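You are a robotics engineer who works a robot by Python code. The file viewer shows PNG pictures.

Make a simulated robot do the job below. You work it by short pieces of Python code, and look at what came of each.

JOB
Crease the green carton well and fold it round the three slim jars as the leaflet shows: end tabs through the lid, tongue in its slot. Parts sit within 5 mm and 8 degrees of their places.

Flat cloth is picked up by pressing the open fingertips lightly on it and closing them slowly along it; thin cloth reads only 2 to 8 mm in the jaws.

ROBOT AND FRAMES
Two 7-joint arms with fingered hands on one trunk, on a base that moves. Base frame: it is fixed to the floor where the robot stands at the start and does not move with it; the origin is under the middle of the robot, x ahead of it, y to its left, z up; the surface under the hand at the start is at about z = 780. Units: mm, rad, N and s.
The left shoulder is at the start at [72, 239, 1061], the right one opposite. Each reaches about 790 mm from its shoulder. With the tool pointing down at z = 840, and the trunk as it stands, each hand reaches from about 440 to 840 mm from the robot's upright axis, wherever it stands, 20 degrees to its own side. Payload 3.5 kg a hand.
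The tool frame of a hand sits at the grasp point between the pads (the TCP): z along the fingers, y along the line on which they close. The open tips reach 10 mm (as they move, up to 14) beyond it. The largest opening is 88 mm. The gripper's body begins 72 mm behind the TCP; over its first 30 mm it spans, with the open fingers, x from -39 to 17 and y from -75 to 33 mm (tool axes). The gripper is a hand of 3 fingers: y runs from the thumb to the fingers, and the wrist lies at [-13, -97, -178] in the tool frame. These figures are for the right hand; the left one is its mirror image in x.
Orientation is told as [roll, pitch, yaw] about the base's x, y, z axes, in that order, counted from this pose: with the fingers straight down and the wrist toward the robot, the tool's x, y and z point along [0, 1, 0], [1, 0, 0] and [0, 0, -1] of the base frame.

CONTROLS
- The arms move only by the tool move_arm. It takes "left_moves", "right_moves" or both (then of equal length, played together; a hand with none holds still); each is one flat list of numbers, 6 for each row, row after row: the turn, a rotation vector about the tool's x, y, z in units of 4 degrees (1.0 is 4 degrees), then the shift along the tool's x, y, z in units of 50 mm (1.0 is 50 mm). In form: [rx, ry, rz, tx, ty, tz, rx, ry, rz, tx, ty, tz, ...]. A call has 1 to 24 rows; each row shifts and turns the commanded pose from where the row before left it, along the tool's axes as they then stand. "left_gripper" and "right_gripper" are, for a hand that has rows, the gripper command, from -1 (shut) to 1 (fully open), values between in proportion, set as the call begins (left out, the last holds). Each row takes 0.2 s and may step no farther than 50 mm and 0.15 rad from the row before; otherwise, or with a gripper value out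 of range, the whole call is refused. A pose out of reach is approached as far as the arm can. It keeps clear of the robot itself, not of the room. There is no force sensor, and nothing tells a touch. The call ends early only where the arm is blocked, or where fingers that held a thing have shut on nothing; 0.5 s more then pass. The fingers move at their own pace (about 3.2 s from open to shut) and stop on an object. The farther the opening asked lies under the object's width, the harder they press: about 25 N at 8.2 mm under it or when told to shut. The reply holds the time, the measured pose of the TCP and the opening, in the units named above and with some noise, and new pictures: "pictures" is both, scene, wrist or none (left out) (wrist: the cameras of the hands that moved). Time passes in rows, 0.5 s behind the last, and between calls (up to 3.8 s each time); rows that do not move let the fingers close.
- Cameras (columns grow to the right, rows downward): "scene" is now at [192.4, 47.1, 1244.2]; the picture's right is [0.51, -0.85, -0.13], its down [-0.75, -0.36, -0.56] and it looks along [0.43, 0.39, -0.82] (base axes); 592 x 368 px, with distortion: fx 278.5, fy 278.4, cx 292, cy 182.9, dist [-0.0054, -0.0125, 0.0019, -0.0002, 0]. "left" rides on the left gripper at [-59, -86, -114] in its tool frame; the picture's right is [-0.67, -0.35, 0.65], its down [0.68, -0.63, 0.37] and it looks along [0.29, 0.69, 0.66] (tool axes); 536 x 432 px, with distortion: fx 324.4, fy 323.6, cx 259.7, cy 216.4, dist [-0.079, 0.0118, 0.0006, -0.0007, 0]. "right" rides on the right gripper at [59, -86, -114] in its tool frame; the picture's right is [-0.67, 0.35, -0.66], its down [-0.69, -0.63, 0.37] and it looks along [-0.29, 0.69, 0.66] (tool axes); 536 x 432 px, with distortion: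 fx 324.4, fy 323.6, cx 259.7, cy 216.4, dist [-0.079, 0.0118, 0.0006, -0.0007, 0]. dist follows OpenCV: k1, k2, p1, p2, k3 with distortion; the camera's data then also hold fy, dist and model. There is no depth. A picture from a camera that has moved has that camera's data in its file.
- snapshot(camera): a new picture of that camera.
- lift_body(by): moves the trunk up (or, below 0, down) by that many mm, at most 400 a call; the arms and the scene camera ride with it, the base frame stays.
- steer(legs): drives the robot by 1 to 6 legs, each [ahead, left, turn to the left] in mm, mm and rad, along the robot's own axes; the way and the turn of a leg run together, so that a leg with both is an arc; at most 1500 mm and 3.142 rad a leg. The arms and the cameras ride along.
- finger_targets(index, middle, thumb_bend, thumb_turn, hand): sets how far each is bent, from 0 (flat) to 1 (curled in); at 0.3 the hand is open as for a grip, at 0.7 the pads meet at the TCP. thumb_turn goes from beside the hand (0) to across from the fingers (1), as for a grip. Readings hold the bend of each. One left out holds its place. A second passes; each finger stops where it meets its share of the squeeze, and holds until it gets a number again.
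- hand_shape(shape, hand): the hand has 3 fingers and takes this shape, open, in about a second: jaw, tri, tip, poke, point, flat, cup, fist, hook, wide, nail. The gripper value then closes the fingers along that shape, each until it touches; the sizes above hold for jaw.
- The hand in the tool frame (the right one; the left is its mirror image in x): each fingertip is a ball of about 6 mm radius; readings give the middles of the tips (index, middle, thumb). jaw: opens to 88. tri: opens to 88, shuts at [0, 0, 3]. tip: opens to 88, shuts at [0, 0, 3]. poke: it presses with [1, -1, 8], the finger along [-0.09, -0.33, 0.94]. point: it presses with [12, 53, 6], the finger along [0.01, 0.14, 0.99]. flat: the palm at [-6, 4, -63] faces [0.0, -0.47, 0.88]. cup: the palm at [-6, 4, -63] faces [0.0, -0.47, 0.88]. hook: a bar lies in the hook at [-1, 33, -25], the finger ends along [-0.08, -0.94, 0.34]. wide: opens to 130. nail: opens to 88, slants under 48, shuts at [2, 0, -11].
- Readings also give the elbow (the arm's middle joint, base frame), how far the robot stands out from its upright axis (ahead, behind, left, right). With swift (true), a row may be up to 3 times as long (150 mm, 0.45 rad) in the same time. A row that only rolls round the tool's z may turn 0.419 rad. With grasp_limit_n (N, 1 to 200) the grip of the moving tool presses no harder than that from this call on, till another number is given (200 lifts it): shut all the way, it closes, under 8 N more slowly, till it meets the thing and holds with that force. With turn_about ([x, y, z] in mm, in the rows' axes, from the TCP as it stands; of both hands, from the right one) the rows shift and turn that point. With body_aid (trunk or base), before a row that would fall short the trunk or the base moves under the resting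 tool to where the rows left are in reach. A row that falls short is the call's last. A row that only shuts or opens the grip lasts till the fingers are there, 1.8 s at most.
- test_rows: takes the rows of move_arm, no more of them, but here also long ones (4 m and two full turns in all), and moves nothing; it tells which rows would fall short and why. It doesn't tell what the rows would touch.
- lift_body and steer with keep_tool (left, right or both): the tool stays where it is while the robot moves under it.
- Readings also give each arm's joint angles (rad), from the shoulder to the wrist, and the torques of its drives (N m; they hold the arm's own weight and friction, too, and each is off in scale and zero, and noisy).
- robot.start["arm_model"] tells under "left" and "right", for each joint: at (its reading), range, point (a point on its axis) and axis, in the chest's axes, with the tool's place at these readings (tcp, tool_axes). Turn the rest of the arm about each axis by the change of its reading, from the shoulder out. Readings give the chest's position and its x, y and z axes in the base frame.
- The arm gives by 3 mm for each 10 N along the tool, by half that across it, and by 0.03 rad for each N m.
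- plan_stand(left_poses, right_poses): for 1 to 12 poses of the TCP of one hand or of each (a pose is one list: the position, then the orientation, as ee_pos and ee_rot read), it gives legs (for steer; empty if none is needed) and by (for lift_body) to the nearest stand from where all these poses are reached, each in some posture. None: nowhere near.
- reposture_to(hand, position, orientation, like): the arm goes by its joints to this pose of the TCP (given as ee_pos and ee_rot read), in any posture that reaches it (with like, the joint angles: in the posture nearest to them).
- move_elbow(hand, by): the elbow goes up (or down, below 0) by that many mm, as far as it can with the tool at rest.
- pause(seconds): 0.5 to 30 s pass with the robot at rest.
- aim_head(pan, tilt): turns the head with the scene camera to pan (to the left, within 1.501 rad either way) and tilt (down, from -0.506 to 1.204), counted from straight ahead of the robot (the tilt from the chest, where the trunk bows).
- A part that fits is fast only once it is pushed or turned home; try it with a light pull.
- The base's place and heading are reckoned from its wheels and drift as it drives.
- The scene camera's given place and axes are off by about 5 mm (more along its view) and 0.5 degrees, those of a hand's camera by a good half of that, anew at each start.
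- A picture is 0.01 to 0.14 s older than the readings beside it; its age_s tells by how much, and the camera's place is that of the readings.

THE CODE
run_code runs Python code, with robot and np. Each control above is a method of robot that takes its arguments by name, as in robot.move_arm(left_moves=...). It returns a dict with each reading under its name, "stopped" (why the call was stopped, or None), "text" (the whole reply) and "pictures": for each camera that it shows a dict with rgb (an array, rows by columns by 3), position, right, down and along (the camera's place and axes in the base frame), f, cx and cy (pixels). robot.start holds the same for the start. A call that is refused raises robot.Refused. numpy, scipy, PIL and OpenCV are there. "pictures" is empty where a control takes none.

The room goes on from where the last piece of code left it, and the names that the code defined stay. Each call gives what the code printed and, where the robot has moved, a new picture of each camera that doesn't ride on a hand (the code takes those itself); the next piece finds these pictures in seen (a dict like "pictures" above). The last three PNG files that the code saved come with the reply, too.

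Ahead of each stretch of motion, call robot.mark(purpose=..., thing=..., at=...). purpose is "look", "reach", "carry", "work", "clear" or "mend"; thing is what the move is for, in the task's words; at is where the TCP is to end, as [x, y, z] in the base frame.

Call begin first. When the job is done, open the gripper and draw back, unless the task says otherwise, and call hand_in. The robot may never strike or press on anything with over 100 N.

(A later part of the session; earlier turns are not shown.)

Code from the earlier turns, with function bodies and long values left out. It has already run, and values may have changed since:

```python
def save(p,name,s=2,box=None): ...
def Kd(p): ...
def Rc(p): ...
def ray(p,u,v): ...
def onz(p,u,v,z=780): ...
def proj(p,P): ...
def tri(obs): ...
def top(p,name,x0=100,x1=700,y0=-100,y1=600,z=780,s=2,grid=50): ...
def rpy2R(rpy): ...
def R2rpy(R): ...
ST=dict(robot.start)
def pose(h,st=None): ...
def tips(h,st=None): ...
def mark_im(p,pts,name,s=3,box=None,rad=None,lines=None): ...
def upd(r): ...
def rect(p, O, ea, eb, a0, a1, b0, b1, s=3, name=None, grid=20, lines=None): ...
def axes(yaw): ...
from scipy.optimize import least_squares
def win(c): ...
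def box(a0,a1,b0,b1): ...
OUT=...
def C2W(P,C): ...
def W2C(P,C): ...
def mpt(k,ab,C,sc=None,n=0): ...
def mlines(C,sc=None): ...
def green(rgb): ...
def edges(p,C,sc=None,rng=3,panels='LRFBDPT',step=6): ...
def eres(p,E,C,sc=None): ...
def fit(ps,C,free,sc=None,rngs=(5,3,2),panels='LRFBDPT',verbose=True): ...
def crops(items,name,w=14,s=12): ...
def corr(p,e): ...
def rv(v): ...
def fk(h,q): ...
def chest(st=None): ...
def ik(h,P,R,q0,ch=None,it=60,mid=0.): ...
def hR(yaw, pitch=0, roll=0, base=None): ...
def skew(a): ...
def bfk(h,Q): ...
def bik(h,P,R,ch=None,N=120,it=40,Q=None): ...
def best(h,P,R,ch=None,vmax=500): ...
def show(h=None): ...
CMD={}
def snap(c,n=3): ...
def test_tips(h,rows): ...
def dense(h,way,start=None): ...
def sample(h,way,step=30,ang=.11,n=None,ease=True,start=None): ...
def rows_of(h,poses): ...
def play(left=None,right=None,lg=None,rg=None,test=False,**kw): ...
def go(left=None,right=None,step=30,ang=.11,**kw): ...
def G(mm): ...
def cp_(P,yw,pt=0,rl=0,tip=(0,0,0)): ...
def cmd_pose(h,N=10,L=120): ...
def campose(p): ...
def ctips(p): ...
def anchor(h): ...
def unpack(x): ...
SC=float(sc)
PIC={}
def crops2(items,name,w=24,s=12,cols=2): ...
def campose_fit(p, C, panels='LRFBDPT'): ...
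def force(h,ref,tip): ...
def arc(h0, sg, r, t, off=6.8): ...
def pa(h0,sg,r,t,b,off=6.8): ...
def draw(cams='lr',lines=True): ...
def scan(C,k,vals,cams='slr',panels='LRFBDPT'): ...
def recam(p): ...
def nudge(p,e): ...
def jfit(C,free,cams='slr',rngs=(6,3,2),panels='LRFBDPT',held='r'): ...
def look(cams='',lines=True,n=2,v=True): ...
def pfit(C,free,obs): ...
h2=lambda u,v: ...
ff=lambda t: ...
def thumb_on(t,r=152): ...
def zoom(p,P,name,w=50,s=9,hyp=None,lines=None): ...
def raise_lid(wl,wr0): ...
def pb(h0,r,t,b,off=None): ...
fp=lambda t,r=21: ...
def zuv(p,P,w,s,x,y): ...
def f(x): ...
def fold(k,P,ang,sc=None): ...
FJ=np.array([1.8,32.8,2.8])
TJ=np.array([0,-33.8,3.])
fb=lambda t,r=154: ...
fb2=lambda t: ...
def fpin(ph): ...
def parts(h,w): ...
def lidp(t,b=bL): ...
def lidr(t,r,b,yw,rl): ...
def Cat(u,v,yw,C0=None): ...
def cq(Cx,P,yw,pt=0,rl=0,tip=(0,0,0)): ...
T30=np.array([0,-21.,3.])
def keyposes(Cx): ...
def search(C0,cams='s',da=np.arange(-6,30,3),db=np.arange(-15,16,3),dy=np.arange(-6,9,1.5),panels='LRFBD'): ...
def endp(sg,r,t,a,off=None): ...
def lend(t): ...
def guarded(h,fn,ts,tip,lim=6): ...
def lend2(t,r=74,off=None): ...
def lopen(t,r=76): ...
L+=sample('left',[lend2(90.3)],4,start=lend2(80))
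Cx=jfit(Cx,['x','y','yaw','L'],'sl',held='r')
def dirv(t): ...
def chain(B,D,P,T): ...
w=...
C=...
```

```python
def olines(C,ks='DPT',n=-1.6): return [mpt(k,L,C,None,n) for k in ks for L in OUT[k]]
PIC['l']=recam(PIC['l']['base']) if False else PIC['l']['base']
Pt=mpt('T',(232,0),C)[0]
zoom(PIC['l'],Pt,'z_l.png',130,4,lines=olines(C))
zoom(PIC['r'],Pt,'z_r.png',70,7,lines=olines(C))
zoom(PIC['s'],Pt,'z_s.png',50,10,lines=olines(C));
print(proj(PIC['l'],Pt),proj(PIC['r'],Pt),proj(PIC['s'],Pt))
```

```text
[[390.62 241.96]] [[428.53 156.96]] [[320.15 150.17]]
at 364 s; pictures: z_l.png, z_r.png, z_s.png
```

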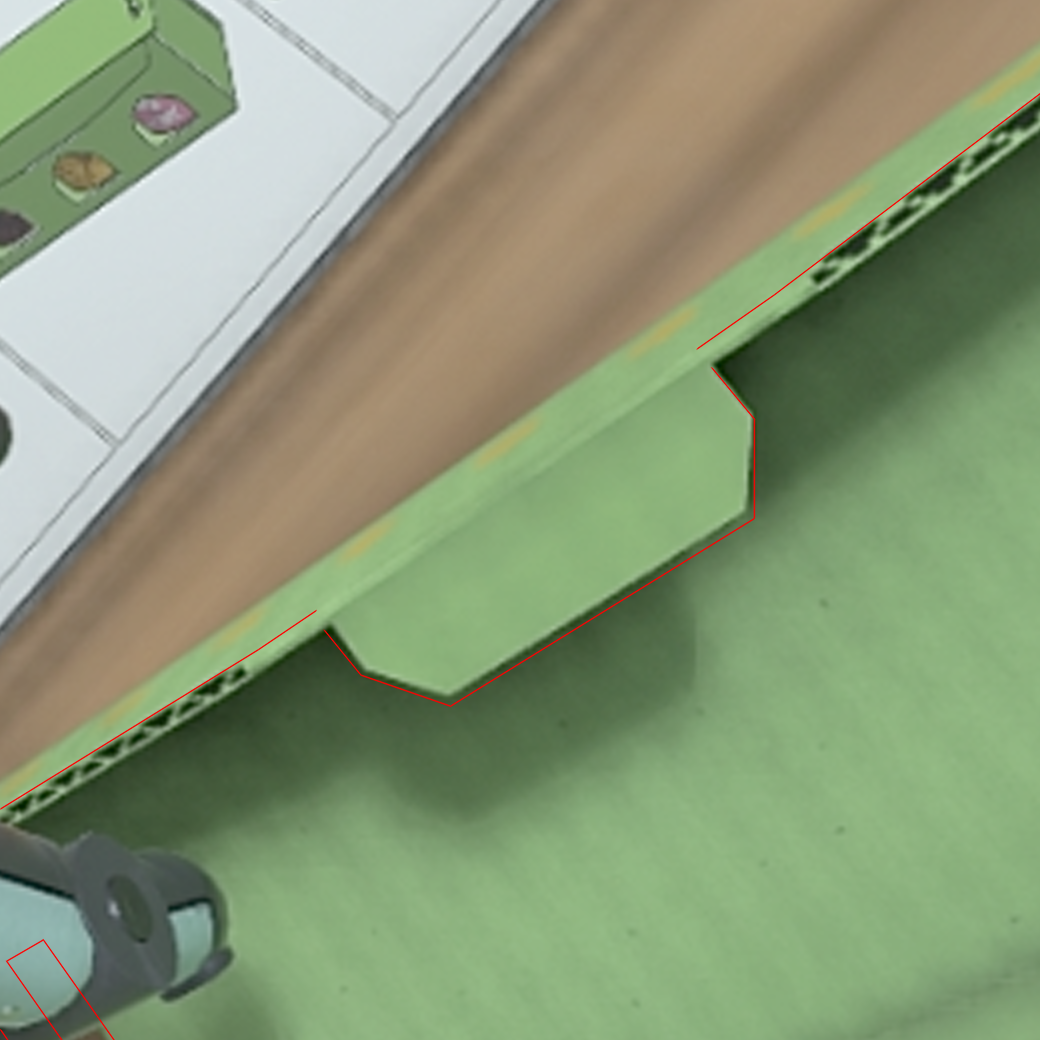

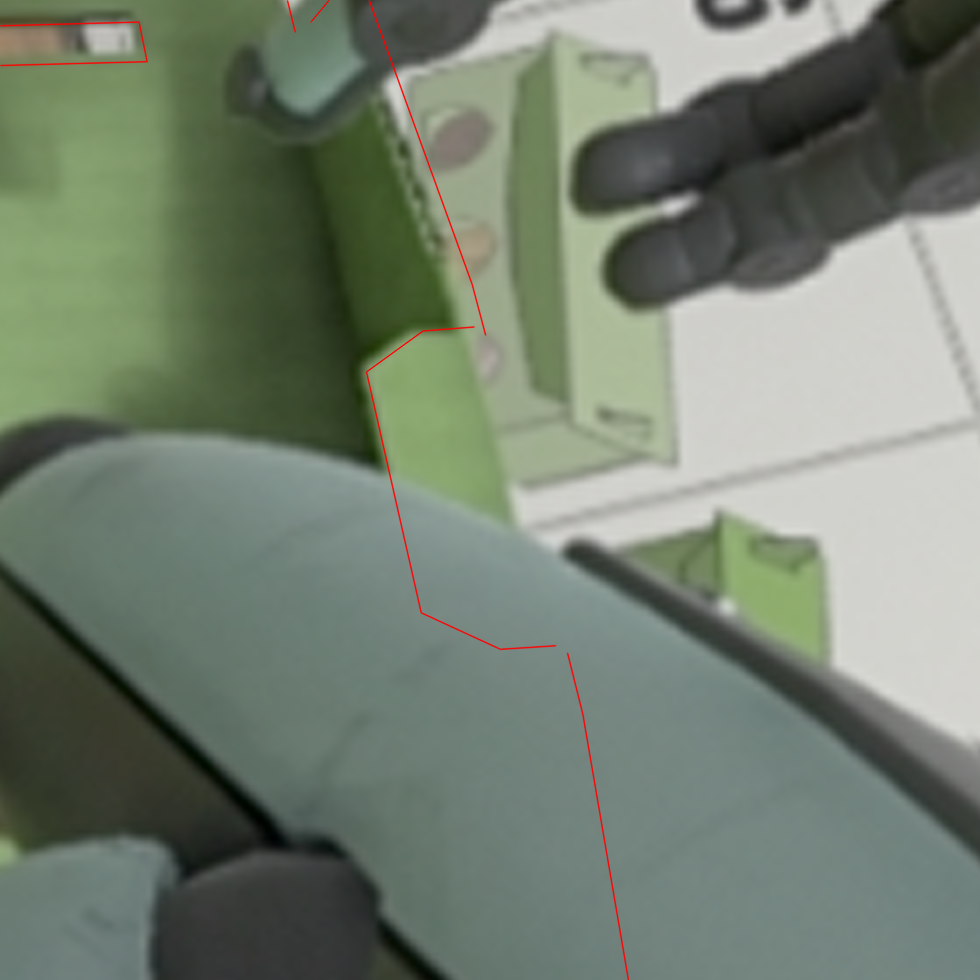

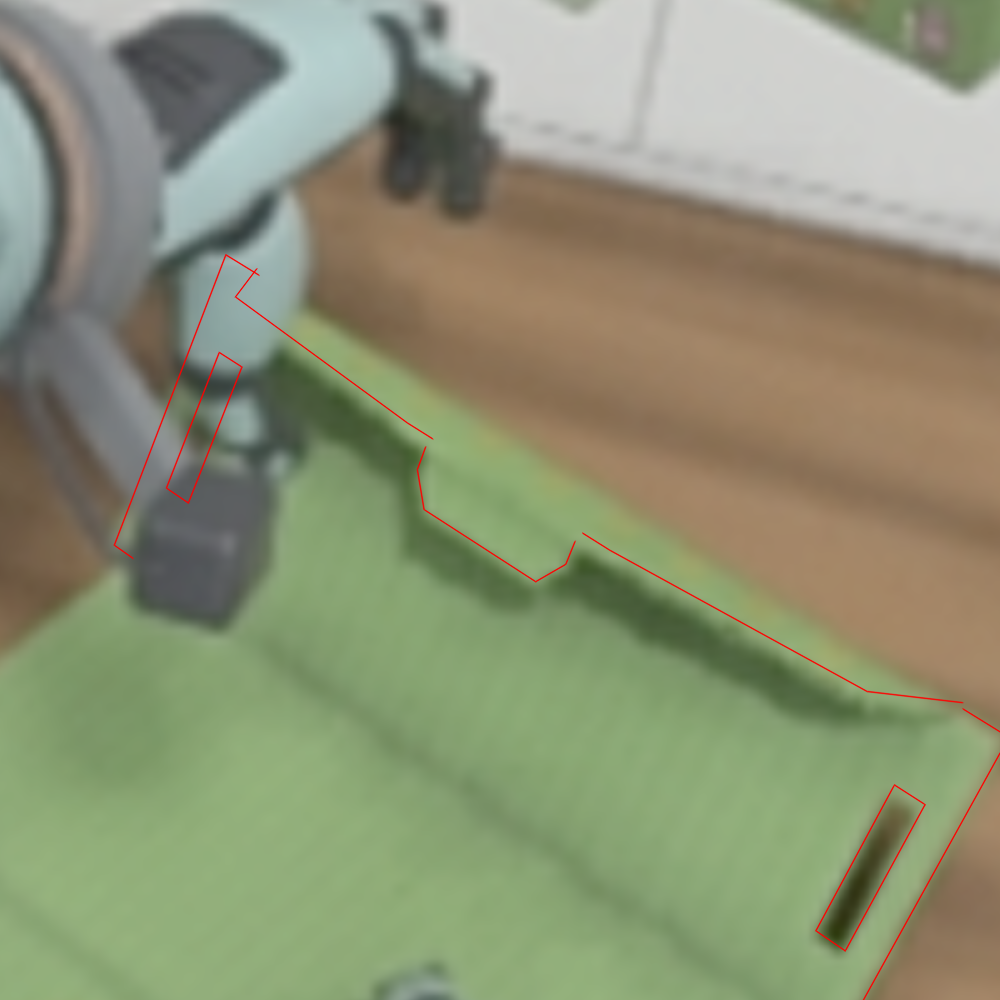

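```python
w=[cp_(p,10,22,0,TJ) for p in [(135,48,62),(143,48,63),(147,48,70),(150,48,75)]]
robot.mark(purpose='work',thing='flap of the green carton',at=w[-1][0].round().tolist())
go(w,step=7); look('')
def zz(C,wl=130):
    Pt=mpt('T',(232,0),C)[0]
    zoom(recam(PIC['l']) if 'base' not in PIC['l'] else PIC['l'],Pt,'z_l.png',wl,520/wl,lines=olines(C)); zoom(PIC['r'],Pt,'z_r.png',100,5,lines=olines(C)); zoom(PIC['s'],Pt,'z_s.png',55,9,lines=olines(C))
C1=scan(C,'D',np.arange(35,65,1.),'sr','D'); C1=scan(C1,'P',np.arange(55,105,2.),'sr','P')
C1=jfit(C1,['x','y','yaw','D','P'],'sr',held='r'); zz(C1)
```

```text
left err [-1.6 -1.8 -0.7] tips [[210.9, 51.7, 99.0], [207.6, 66.5, 99.7], [146.6, 46.4, 74.7]] op 53.8 tq [11.4, 5.09, 6.14, -0.36, -0.35, -0.14, 0.13] q [ 1.54  1.23 -1.54  1.92  0.59 -0.84  1.73] elb 200 435 1104
right err [-0.4  1.9  2.2] tips [[41.9, -55.0, 4.5], [53.9, -61.6, 6.4], [-1.0, -139.8, 5.7]] op 77.5 tq [9.45, 1.35, 3.96, 1.12, 0.33, 0.1, 0.19] q [ 1.54  0.33 -1.47  1.88  1.1  -1.66  1.8 ] elb 326 -226 1013
scan D 53.0 47 31
scan P 77.0 18 6
jfit {'x': 311.24, 'y': 252.05, 'yaw': -12.22, 'D': 52.59, 'P': 72.62}
    s [ 0.05  0.15 -0.05  0.01  0.01 -0.  ] {'L': 32, 'R': 13, 'F': 53, 'B': 13, 'D': 22, 'P': 13} rms 0.22
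    r [-0.3  -1.11 -0.42  0.01 -0.01  0.07] {'L': 4, 'R': 15, 'B': 14, 'D': 20, 'P': 2} rms 0.47
at 366 s; pictures: scene, z_l.png, z_r.png, z_s.png
```

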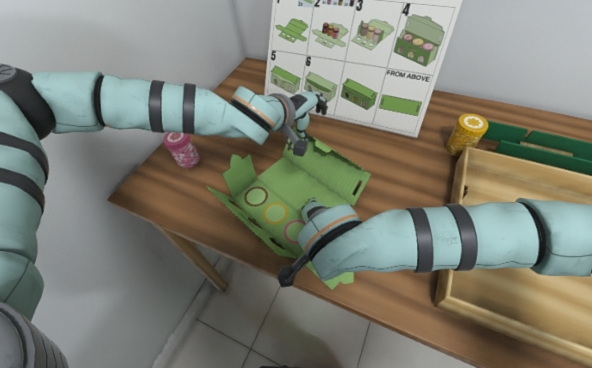

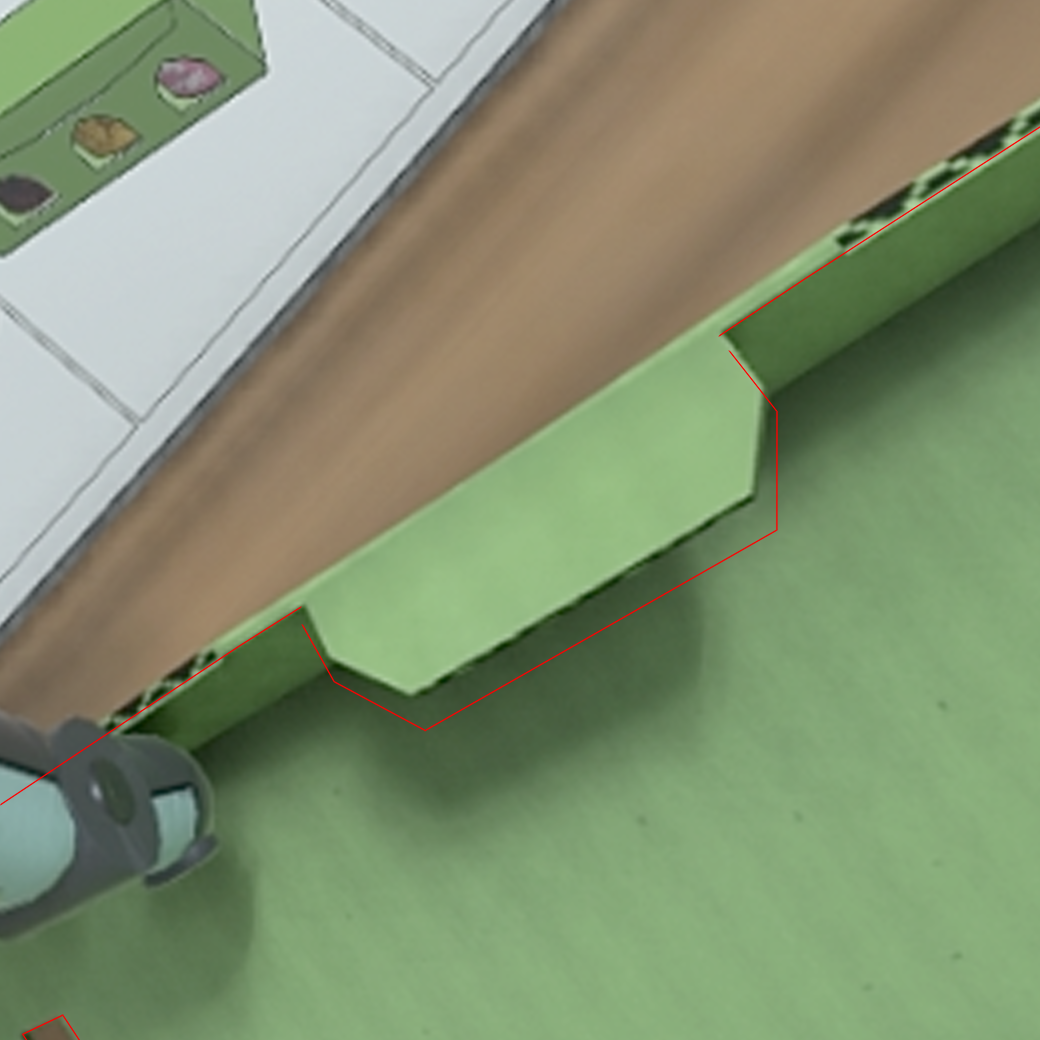

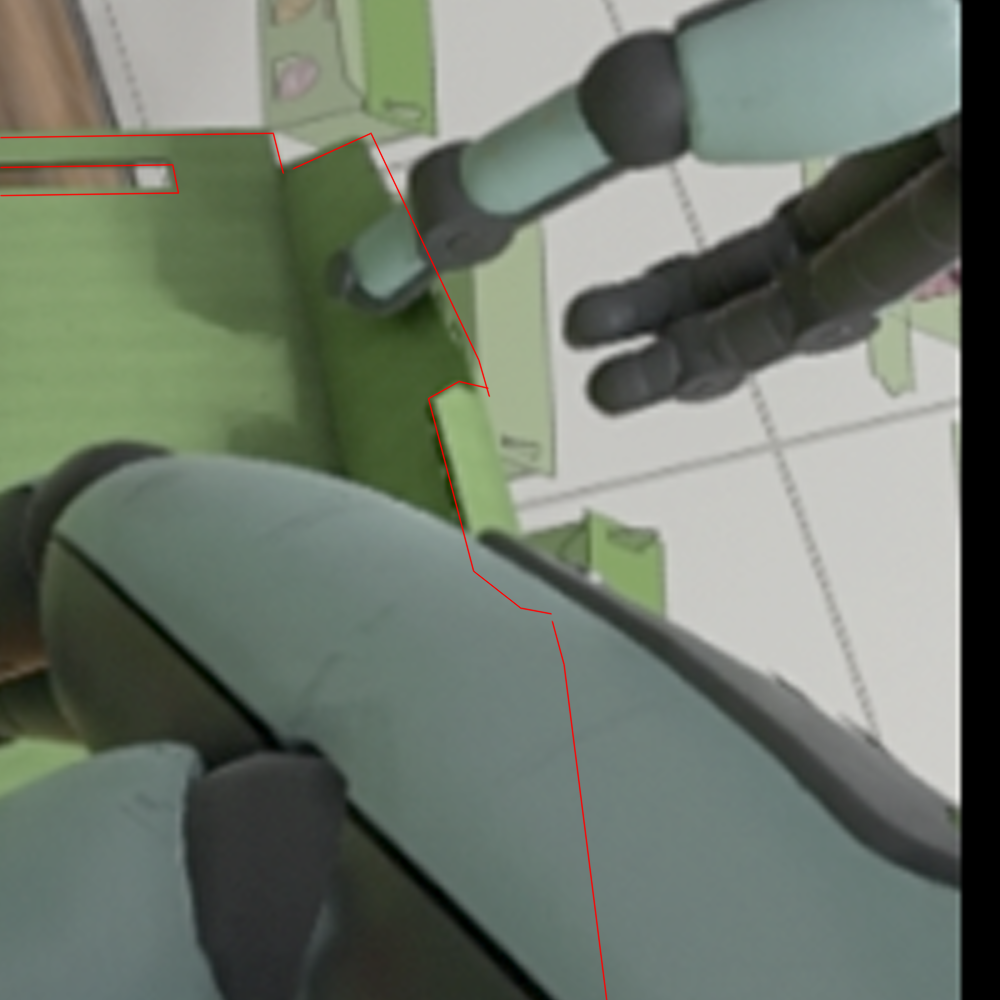

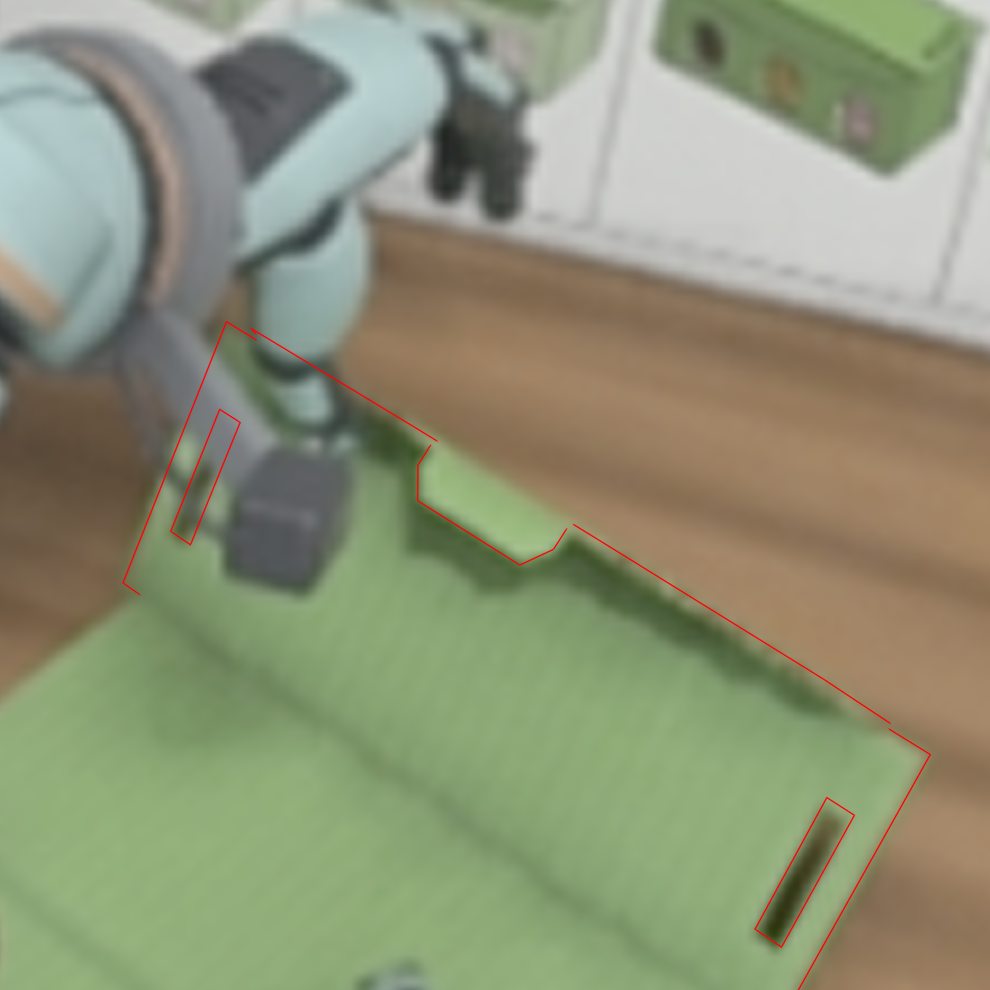

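```python
w=[cp_(p,10,22,0,TJ) for p in [(142,48,69),(133,48,70),(124,49,76)]]
robot.mark(purpose='clear',thing='flap of the green carton',at=w[-1][0].round().tolist())
go(w,step=9); look('')
C1=scan(C,'D',np.arange(35,65,1.),'sr','D'); C1=scan(C1,'P',np.arange(65,105,2.),'sr','P')
C1=jfit(C1,['x','y','yaw','D','P'],'sr',held='r'); zz(C1)
```

```text
left err [-1.4 -1.5  0.2] tips [[185.1, 53.0, 100.9], [181.8, 67.9, 101.6], [121.9, 47.5, 77.1]] op 53.5 tq [11.1, 4.87, 5.68, -0.47, -0.21, -0.13, 0.05] q [ 1.54  1.31 -1.56  2.02  0.56 -0.86  1.77] elb 183 449 1109
right err [-0.2  1.9  2.1] tips [[42.1, -55.0, 4.2], [54.0, -61.6, 6.1], [-0.9, -139.7, 5.7]] op 76.8 tq [9.46, 0.44, 3.67, 1.87, 0.35, 0.1, 0.1] q [ 1.55  0.33 -1.47  1.88  1.11 -1.67  1.8 ] elb 326 -228 1010
scan D 51.0 40 26
scan P 83.0 20 17
jfit {'x': 311.11, 'y': 251.93, 'yaw': -12.2, 'D': 51.88, 'P': 81.69}
    s [ 0.04  0.16 -0.18  0.    0.01 -0.  ] {'L': 32, 'R': 13, 'F': 53, 'B': 12, 'D': 17, 'P': 17} rms 0.27
    r [-0.23 -1.22 -0.4   0.02  0.05  0.07] {'L': 4, 'R': 15, 'B': 14, 'D': 16} rms 0.32
at 368 s; pictures: scene, z_l.png, z_r.png, z_s.png
```

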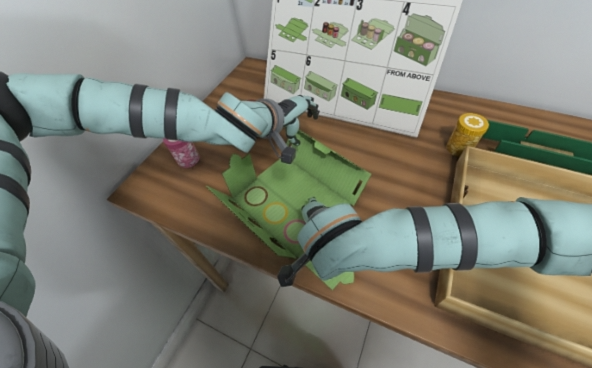

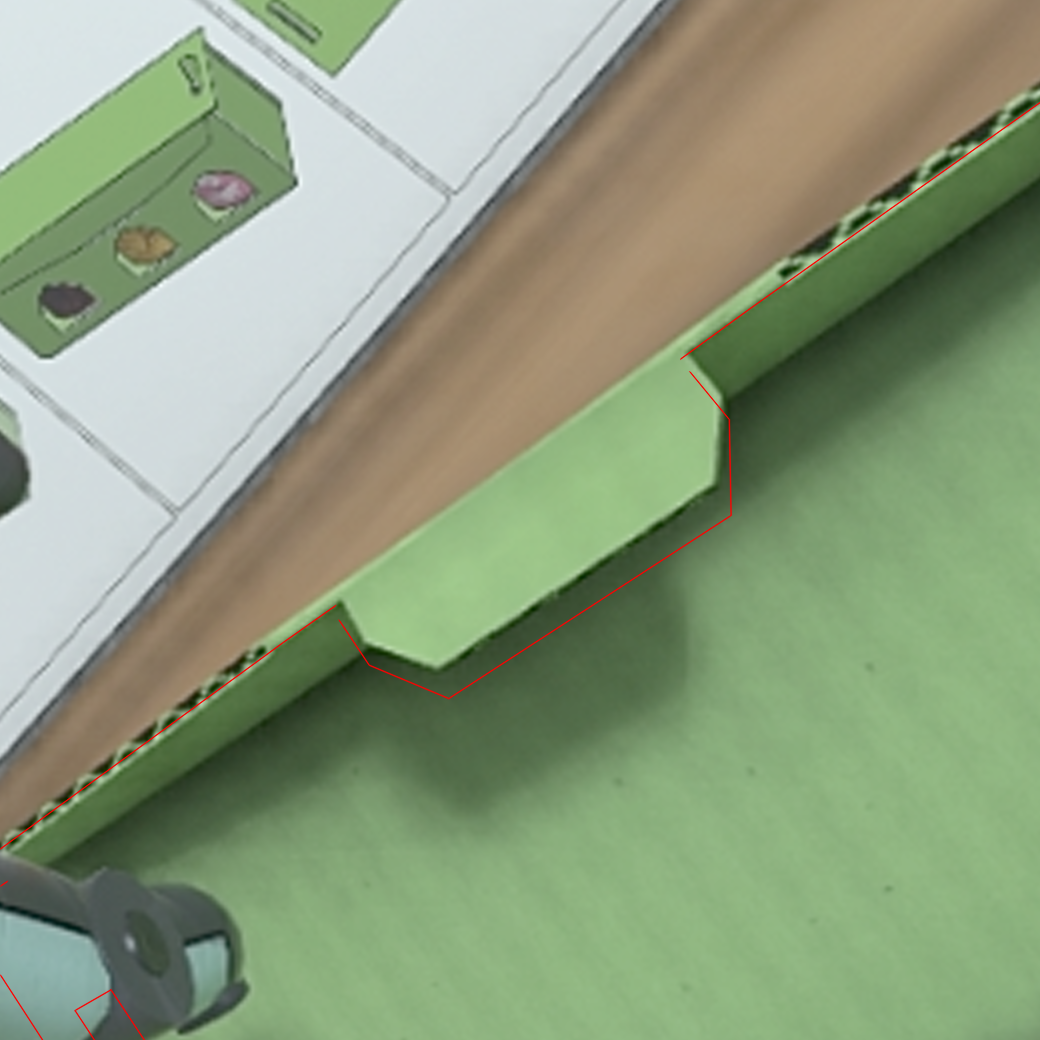

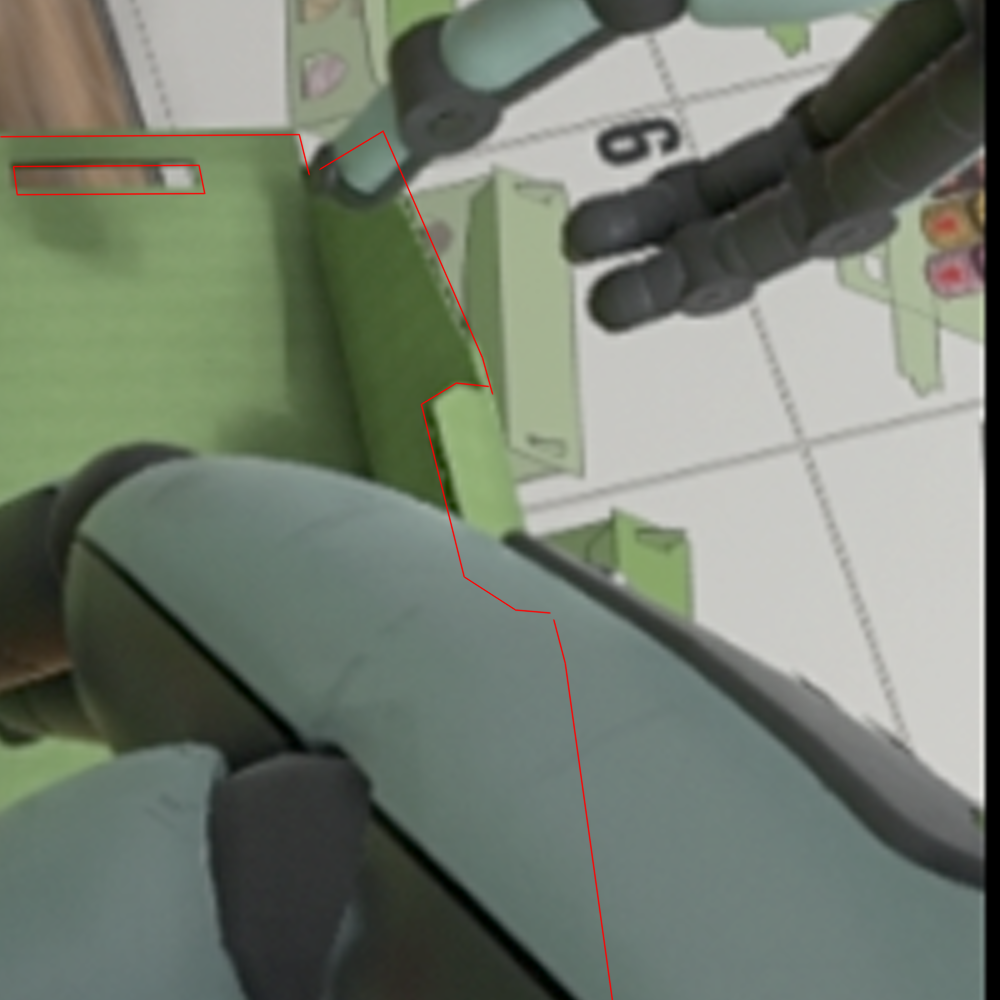

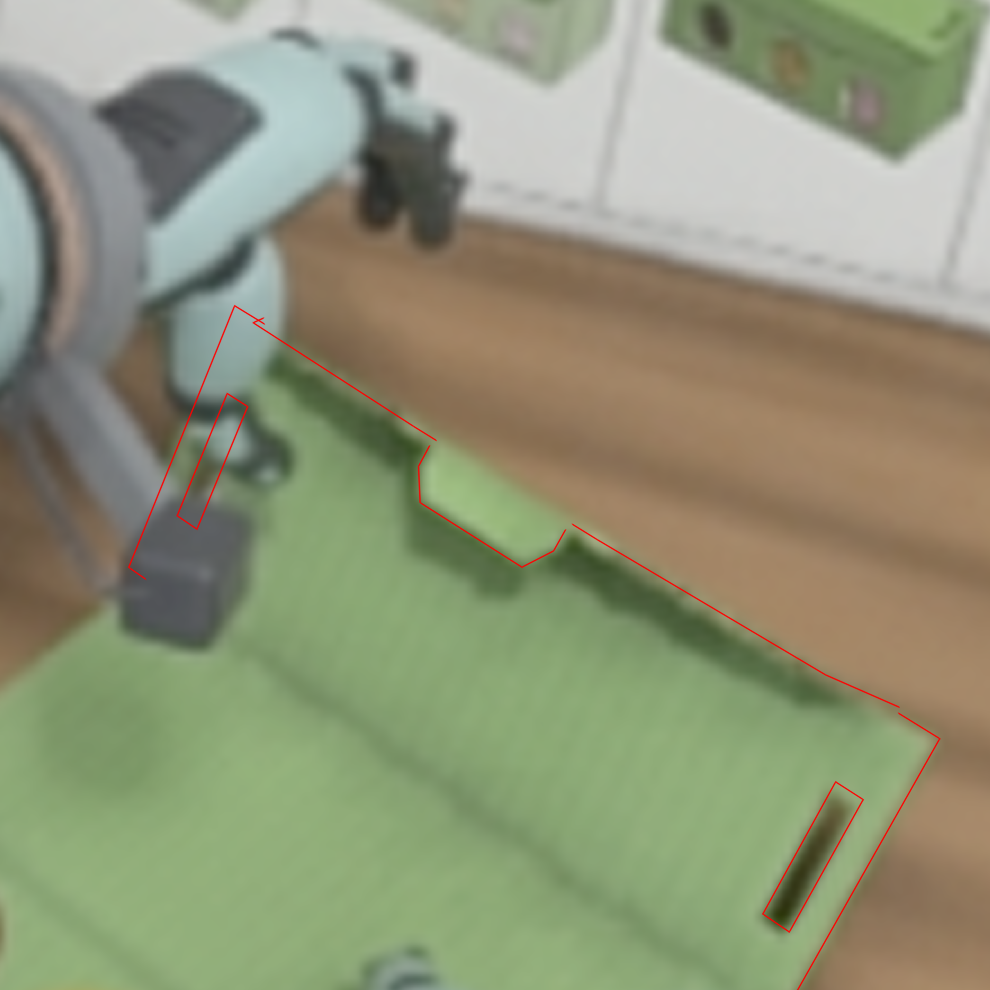

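```python
def pfit2(C,free,obs,lines=(),camfree=()):
    # obs: (pic,panel,ab,n,uv); lines: (pic,panel,ab0,ab1,n,uv)
    x0=np.array([C.get(k,0.) for k in free]); w=np.array([.01 if k=='yaw' else 1 for k in free]); nf=len(free)
    def f(x):
        c=dict(C); c.update(zip(free,x0+x[:nf]*w)); r=[]
        def cam(p):
            for i,q in enumerate(camfree):
                if q is p: return nudge(p,np.r_[x[nf+3*i:nf+3*i+3],0,0,0])
            return p
        for p,k,ab,n,uv in obs: r+=list(proj(cam(p),mpt(k,ab,c,None,n))[0]-uv)
        for p,k,a,b,n,uv in lines:
            q=proj(cam(p),mpt(k,np.linspace(a,b,40),c,None,n)); j=min(np.argmin(np.linalg.norm(q-uv,axis=1)),38); t=q[j+1]-q[j]; t/=np.linalg.norm(t); d=uv-q[j]; r.append(d[1]*t[0]-d[0]*t[1])
        return np.r_[r,x[:nf]*.003,x[nf:]*.6]
    s=least_squares(f,np.zeros(nf+3*len(camfree))); c=dict(C); c.update(zip(free,map(float,x0+s.x[:nf]*w)))
    print('pfit2',{k:round(float(np.degrees(c[k]) if k=='yaw' else c[k]),2) for k in free},s.fun[:2*len(obs)+len(lines)].round(1),s.x[nf:].round(1)); return c
Pt=mpt('T',(232,0),C1)[0]; pl=recam(PIC['l']); pr=PIC['r']
zl=lambda x,y:zuv(pl,Pt,130,4,x,y); zr=lambda x,y:zuv(pr,Pt,100,5,x,y)
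obs=[(pl,'T',(242.5,15.7),-1.6,zl(437,667)),(pl,'T',(242.5,-15.7),-1.6,zl(716,483)),(pr,'T',(242.5,15.7),-1.6,zr(433,403))]
ln=[(pl,'P',(201.2,-90),(201.2,90),0,zl(1000,212)),(pl,'P',(201.2,-90),(201.2,90),0,zl(300,690)),(pl,'P',(221.6,-87.5),(230,-28),0,zl(1000,124)),(pl,'P',(221.6,87.5),(230,28),0,zl(200,703)),(pr,'D',(201.2,-90),(201.2,110),0,zr(352,420))]
C2=pfit2(C1,['D','P','T'],obs,ln,(pl,))
C=dict(C1,D=C2['D'],P=C2['P'],T=C2['T'])
PT=(0,0,3)
for nm,w in [('pinch84',cq(C,(-46.5,70,72),0,3,0,PT)),('pinch66',cq(C,(-69,75,66),0,0,0,PT)),('pinch66 y-10',cq(C,(-69,75,66),-10,5,0,PT)),('pinch84 roll',cq(C,(-46.5,60,72),0,5,-10,PT)),('pinch66 roll',cq(C,(-69,60,66),0,15,-20,PT)),('K16',cq(C,(-48,60,92),0,4,-10,PT)),('K16b',cq(C,(-48,60,92),0,0,-20,PT))]:
    print(nm,best('left',*w))
for n,h,w in keyposes(C)[-3:]: print(n,best(h,*w))
```

```text
pfit2 {'D': 49.09, 'P': 78.43, 'T': 85.13} [ 0.2 -0.1 -0.2 -0.1  1.3  1.9 -1.4  0.5  1.3  0.4 -1.8] [1.1 0.4 0.2]
pinch84 mg 0.22 [-0.74  2.05  0.59  2.29  1.03 -0.5   1.11] elbow u 40 v 484 z 1185 | worst v 513
pinch66 mg 0.20 [-0.69  1.97  0.54  2.31  1.19 -0.56  0.94] elbow u 21 v 492 z 1175 | worst v 513
pinch66 y-10 mg 0.24 [-0.73  1.9   0.55  2.27  1.35 -0.38  0.48] elbow u 4 v 498 z 1163 | worst v 509
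pinch84 roll mg 0.27 [-0.76  2.01  0.57  2.24  1.24 -0.3   0.87] elbow u 32 v 488 z 1179 | worst v 513
pinch66 roll mg 0.23 [-0.18  1.08  0.29  2.29  1.65 -0.96  0.38] elbow u -81 v 478 z 945 | worst v 512
K16 mg 0.26 [-0.78  1.95  0.68  2.25  1.5  -0.43  0.68] elbow u 17 v 494 z 1172 | worst v 513
K16b mg 0.33 [ 0.17  1.2   0.16  2.18  1.88 -1.36  0.65] elbow u 1 v 493 z 967 | worst v 513
R under mg 0.20 [ 1.91  0.49 -2.24  2.31 -0.1  -1.35  2.64] elbow u 335 v -248 z 1118 | worst v -114
R 90 mg 0.41 [ 1.02  0.31 -0.97  2.11  0.85 -1.42  0.96] elbow u 258 v -273 z 882 | worst v -85
R 160 mg 0.67 [ 1.68  0.27 -1.51  1.65  0.97 -0.92  1.27] elbow u 326 v -196 z 1046 | worst v -28
at 368 s; pictures: none, as the robot has not moved
```

```python
P0,R0=CMD['right']
wr=[(P0+[0,0,10],R0),(P0+[0,0,30],R0),cq(C,(-20,-175,52),76,16,-3,T30),cq(C,(-28,-198,42),84,29,0,T30)]
wl=[cp_((95,50,92),8,19,-2,TJ),cq(C,(40,50,128),3,12,-8,PT),cq(C,(-58,52,130),0,8,-15,PT)]
Rr=sample('right',wr[:2],9)+sample('right',wr[2:],20,.08,start=wr[1])
L=sample('left',wl,n=len(Rr))
if play(L,Rr,test=True):
    robot.mark(purpose='reach',thing='right end and front wall of the green carton',at=wr[-1][0].round().tolist())
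    n1=len(sample('right',wr[:2],9))
    play(L[:n1],Rr[:n1],lg=G(30)); play(L[n1:],Rr[n1:],rg=G(30))
    look('slr'); print(ST['right_fingertips'],ST['left_fingertips'])
```

```text
15 rows: ['every row is in reach']
left err [-1.7 -2.7 -0.7] tips [[-38.3, 45.1, 133.2], [-38.8, 58.1, 128.7], [-81.8, 48.5, 126.0]] op 28.7 tq [3.94, 1.82, 4.69, -0.64, 0.06, 0.31, 0.09] q [ 1.68  2.06 -1.75  2.41  1.74 -0.41  0.43] elb -23 495 1176
right err [-1.9  0.1 -0.7] tips [[-30.8, -161.6, 61.1], [-16.8, -162.1, 61.6], [-30.2, -198.8, 40.9]] op 29.3 tq [9.99, 1.56, 5.74, 3.85, -0.43, -0.11, 0.29] q [ 1.24  0.79 -1.52  2.44  0.2  -1.1   1.61] elb 288 -384 979
[[4.7, 20.1, 3.1], [-9.3, 21.2, 3.2], [0.2, -22.0, 2.8]] [[-4.9, 21.6, 3.4], [8.8, 20.9, 4.2], [0.1, -22.3, 3.3]]
at 375 s; pictures: scene, v_s.png, v_l.png, v_r.png
```

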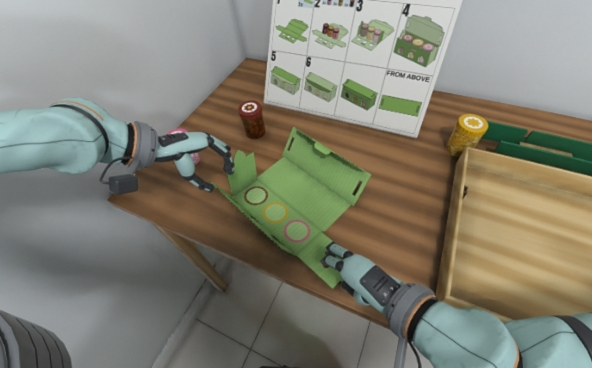

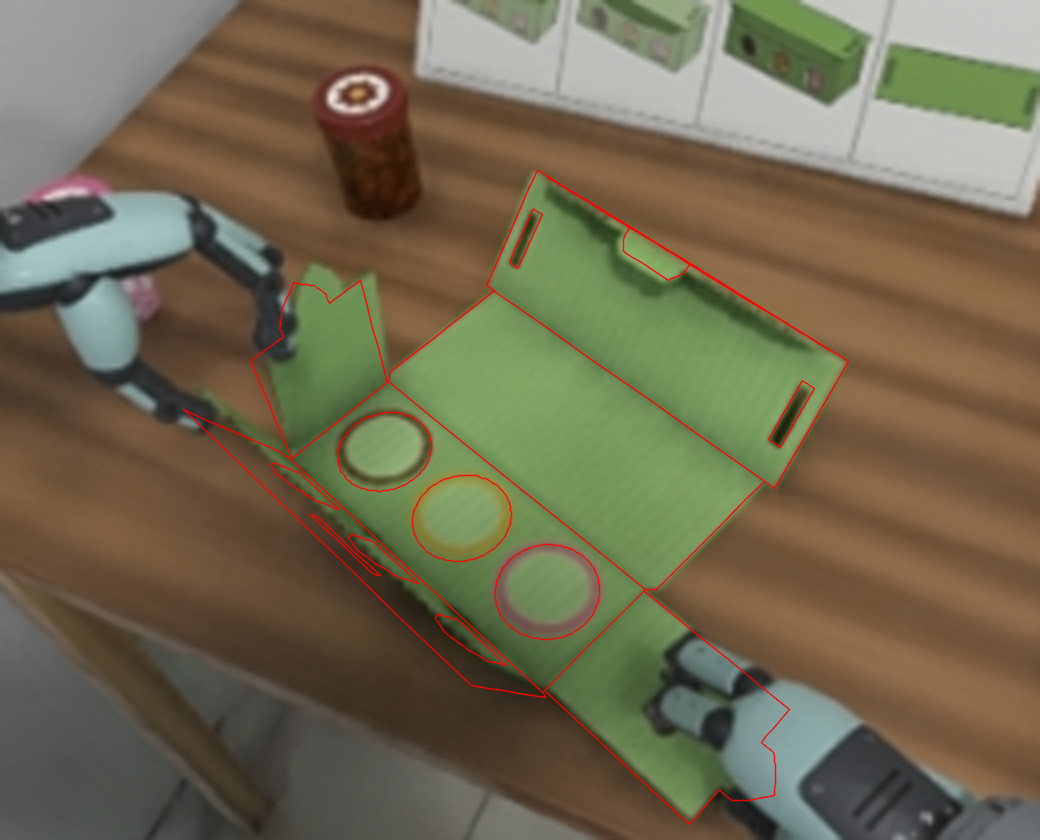

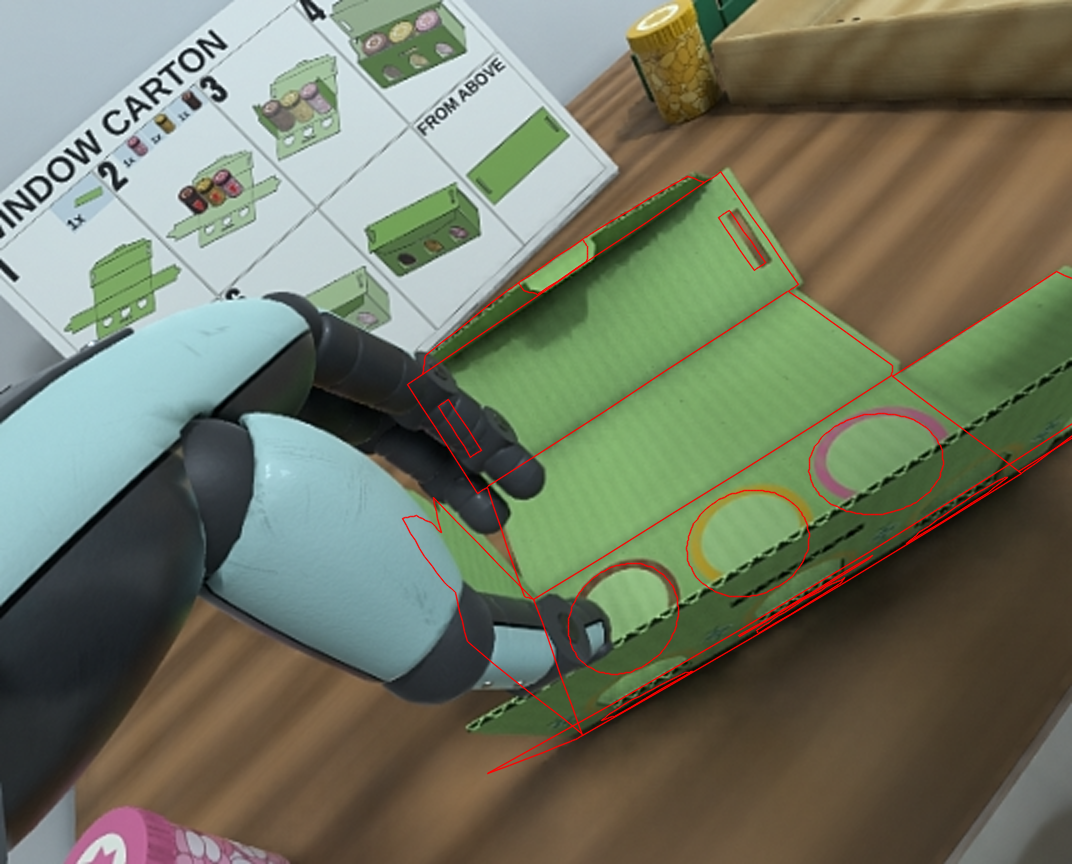

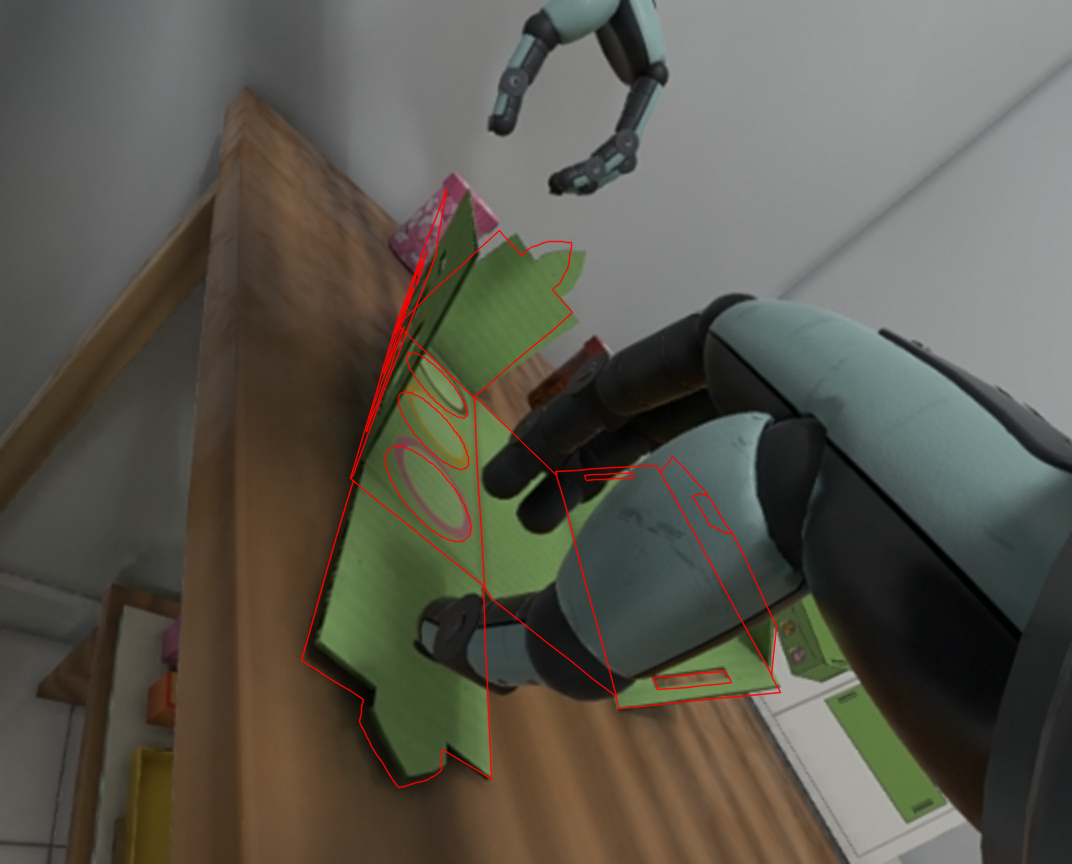

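```python
C=scan(C,'K',np.arange(3,12,1.),'slr','LRF')
C=jfit(C,['x','y','yaw','K','D','F','L','R'],'slr',held='')
def fgrip(C,r=73,b=55,dp=-8,rl=-15,up=0):
    P=W2C(mpt('F',(-39.3-(r+up)/SC,b/SC),C,None,-.8)[0],C)
    return cq(C,P,0,90-C['F']-C['K']+dp,rl,PT)
w=[fgrip(C,up=24),fgrip(C)]
print([W2C(x[0],C).round(1) for x in w]); go(w,test=True)
Ck=dict(C,K=17,F=64); print(W2C(fgrip(Ck)[0],C)); go(w+[fgrip(Ck)],test=True)
```

```text
scan K 5.0 220 163
jfit {'x': 310.19, 'y': 251.47, 'yaw': -12.08, 'K': 6.34, 'D': 52.33, 'F': 65.28, 'L': 92.46, 'R': 0.45}
    s [-0.01  0.01 -0.01  0.01  0.01 -0.01] {'L': 28, 'R': 19, 'F': 54, 'B': 24, 'D': 28, 'P': 20} rms 0.31
    l [-0.27 -0.52 -1.4  -0.01 -0.08  0.  ] {'L': 10, 'R': 14, 'F': 23, 'B': 20, 'D': 21, 'P': 10} rms 0.54
    r [ 0.31  0.42 -1.32  0.19 -0.15  0.06] {'L': 25, 'R': 24, 'F': 42, 'B': 7, 'D': 22, 'P': 1} rms 0.64
[array([-69.6,  55.8, 102.5]), array([-62. ,  55.8,  79.7])]
4 rows: ['every row is in reach']
[-47.33  55.78  95.54]
5 rows: ['every row is in reach']
at 375 s; pictures: scene
```

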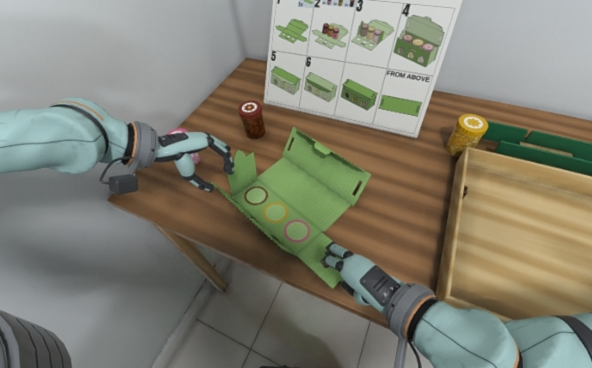

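```python
robot.mark(purpose='reach',thing='front wall of the green carton',at=w[-1][0].round().tolist())
go(w,step=14)
play([CMD['left']],lg=-1,grasp_limit_n=12); print(ST['left_opening'])
if ST['left_opening']>4: play([CMD['left']]*4); print(ST['left_opening'])
Cg=dict(C)
wk=[fgrip(dict(Cg,K=k,F=Cg['F']-(k-Cg['K'])*.1)) for k in (10,14,17.5)]
robot.mark(purpose='work',thing='base of the green carton',at=wk[-1][0].round().tolist())
go(wk,step=7)
look(''); C=scan(C,'K',np.arange(8,25,1.),'slr','LRF')
C=jfit(C,['x','y','yaw','K','D','F','L','R','B'],'slr',held='l'); draw('slr')
```

```text
0.1
left err [-0.1 -0.9  0.4] tips [[-41.8, 48.9, 95.1], [-43.3, 62.4, 92.3], [-53.2, 53.4, 95.0]] op 0.1 tq [5.34, 1.64, 4.86, -0.49, -0.03, 0.28, 0.1] q [ 1.76  1.9  -1.88  2.3   1.74 -0.49  0.48] elb 23 497 1172
right err [-1.3 -0.3 -1.1] tips [[-29.7, -161.3, 60.8], [-15.7, -161.8, 61.2], [-29.2, -198.5, 40.6]] op 29.3 tq [9.74, 1.41, 5.75, 3.88, -0.36, -0.02, 0.24] q [ 1.24  0.79 -1.52  2.44  0.2  -1.1   1.61] elb 286 -386 976
scan K 11.0 104 81
jfit {'x': 309.98, 'y': 257.49, 'yaw': -7.24, 'K': 12.68, 'D': 56.0, 'F': 60.27, 'L': 93.22, 'R': -2.31, 'B': -0.63}
    s [ 0.   -0.26  0.22 -0.01 -0.02 -0.06] {'L': 27, 'R': 28, 'F': 88, 'B': 24, 'D': 22, 'P': 19} rms 0.58
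    l [-7.56  0.78 -0.38 -2.42  0.04  4.11] {'F': 34, 'B': 10, 'D': 9, 'P': 15} rms 2.23
    r [ 5.57  0.8   3.43 -0.22  0.22  0.56] {'L': 19, 'R': 4, 'F': 28, 'B': 9, 'D': 1, 'P': 1} rms 2.44
at 380 s; pictures: scene, v_s.png, v_l.png, v_r.png
```

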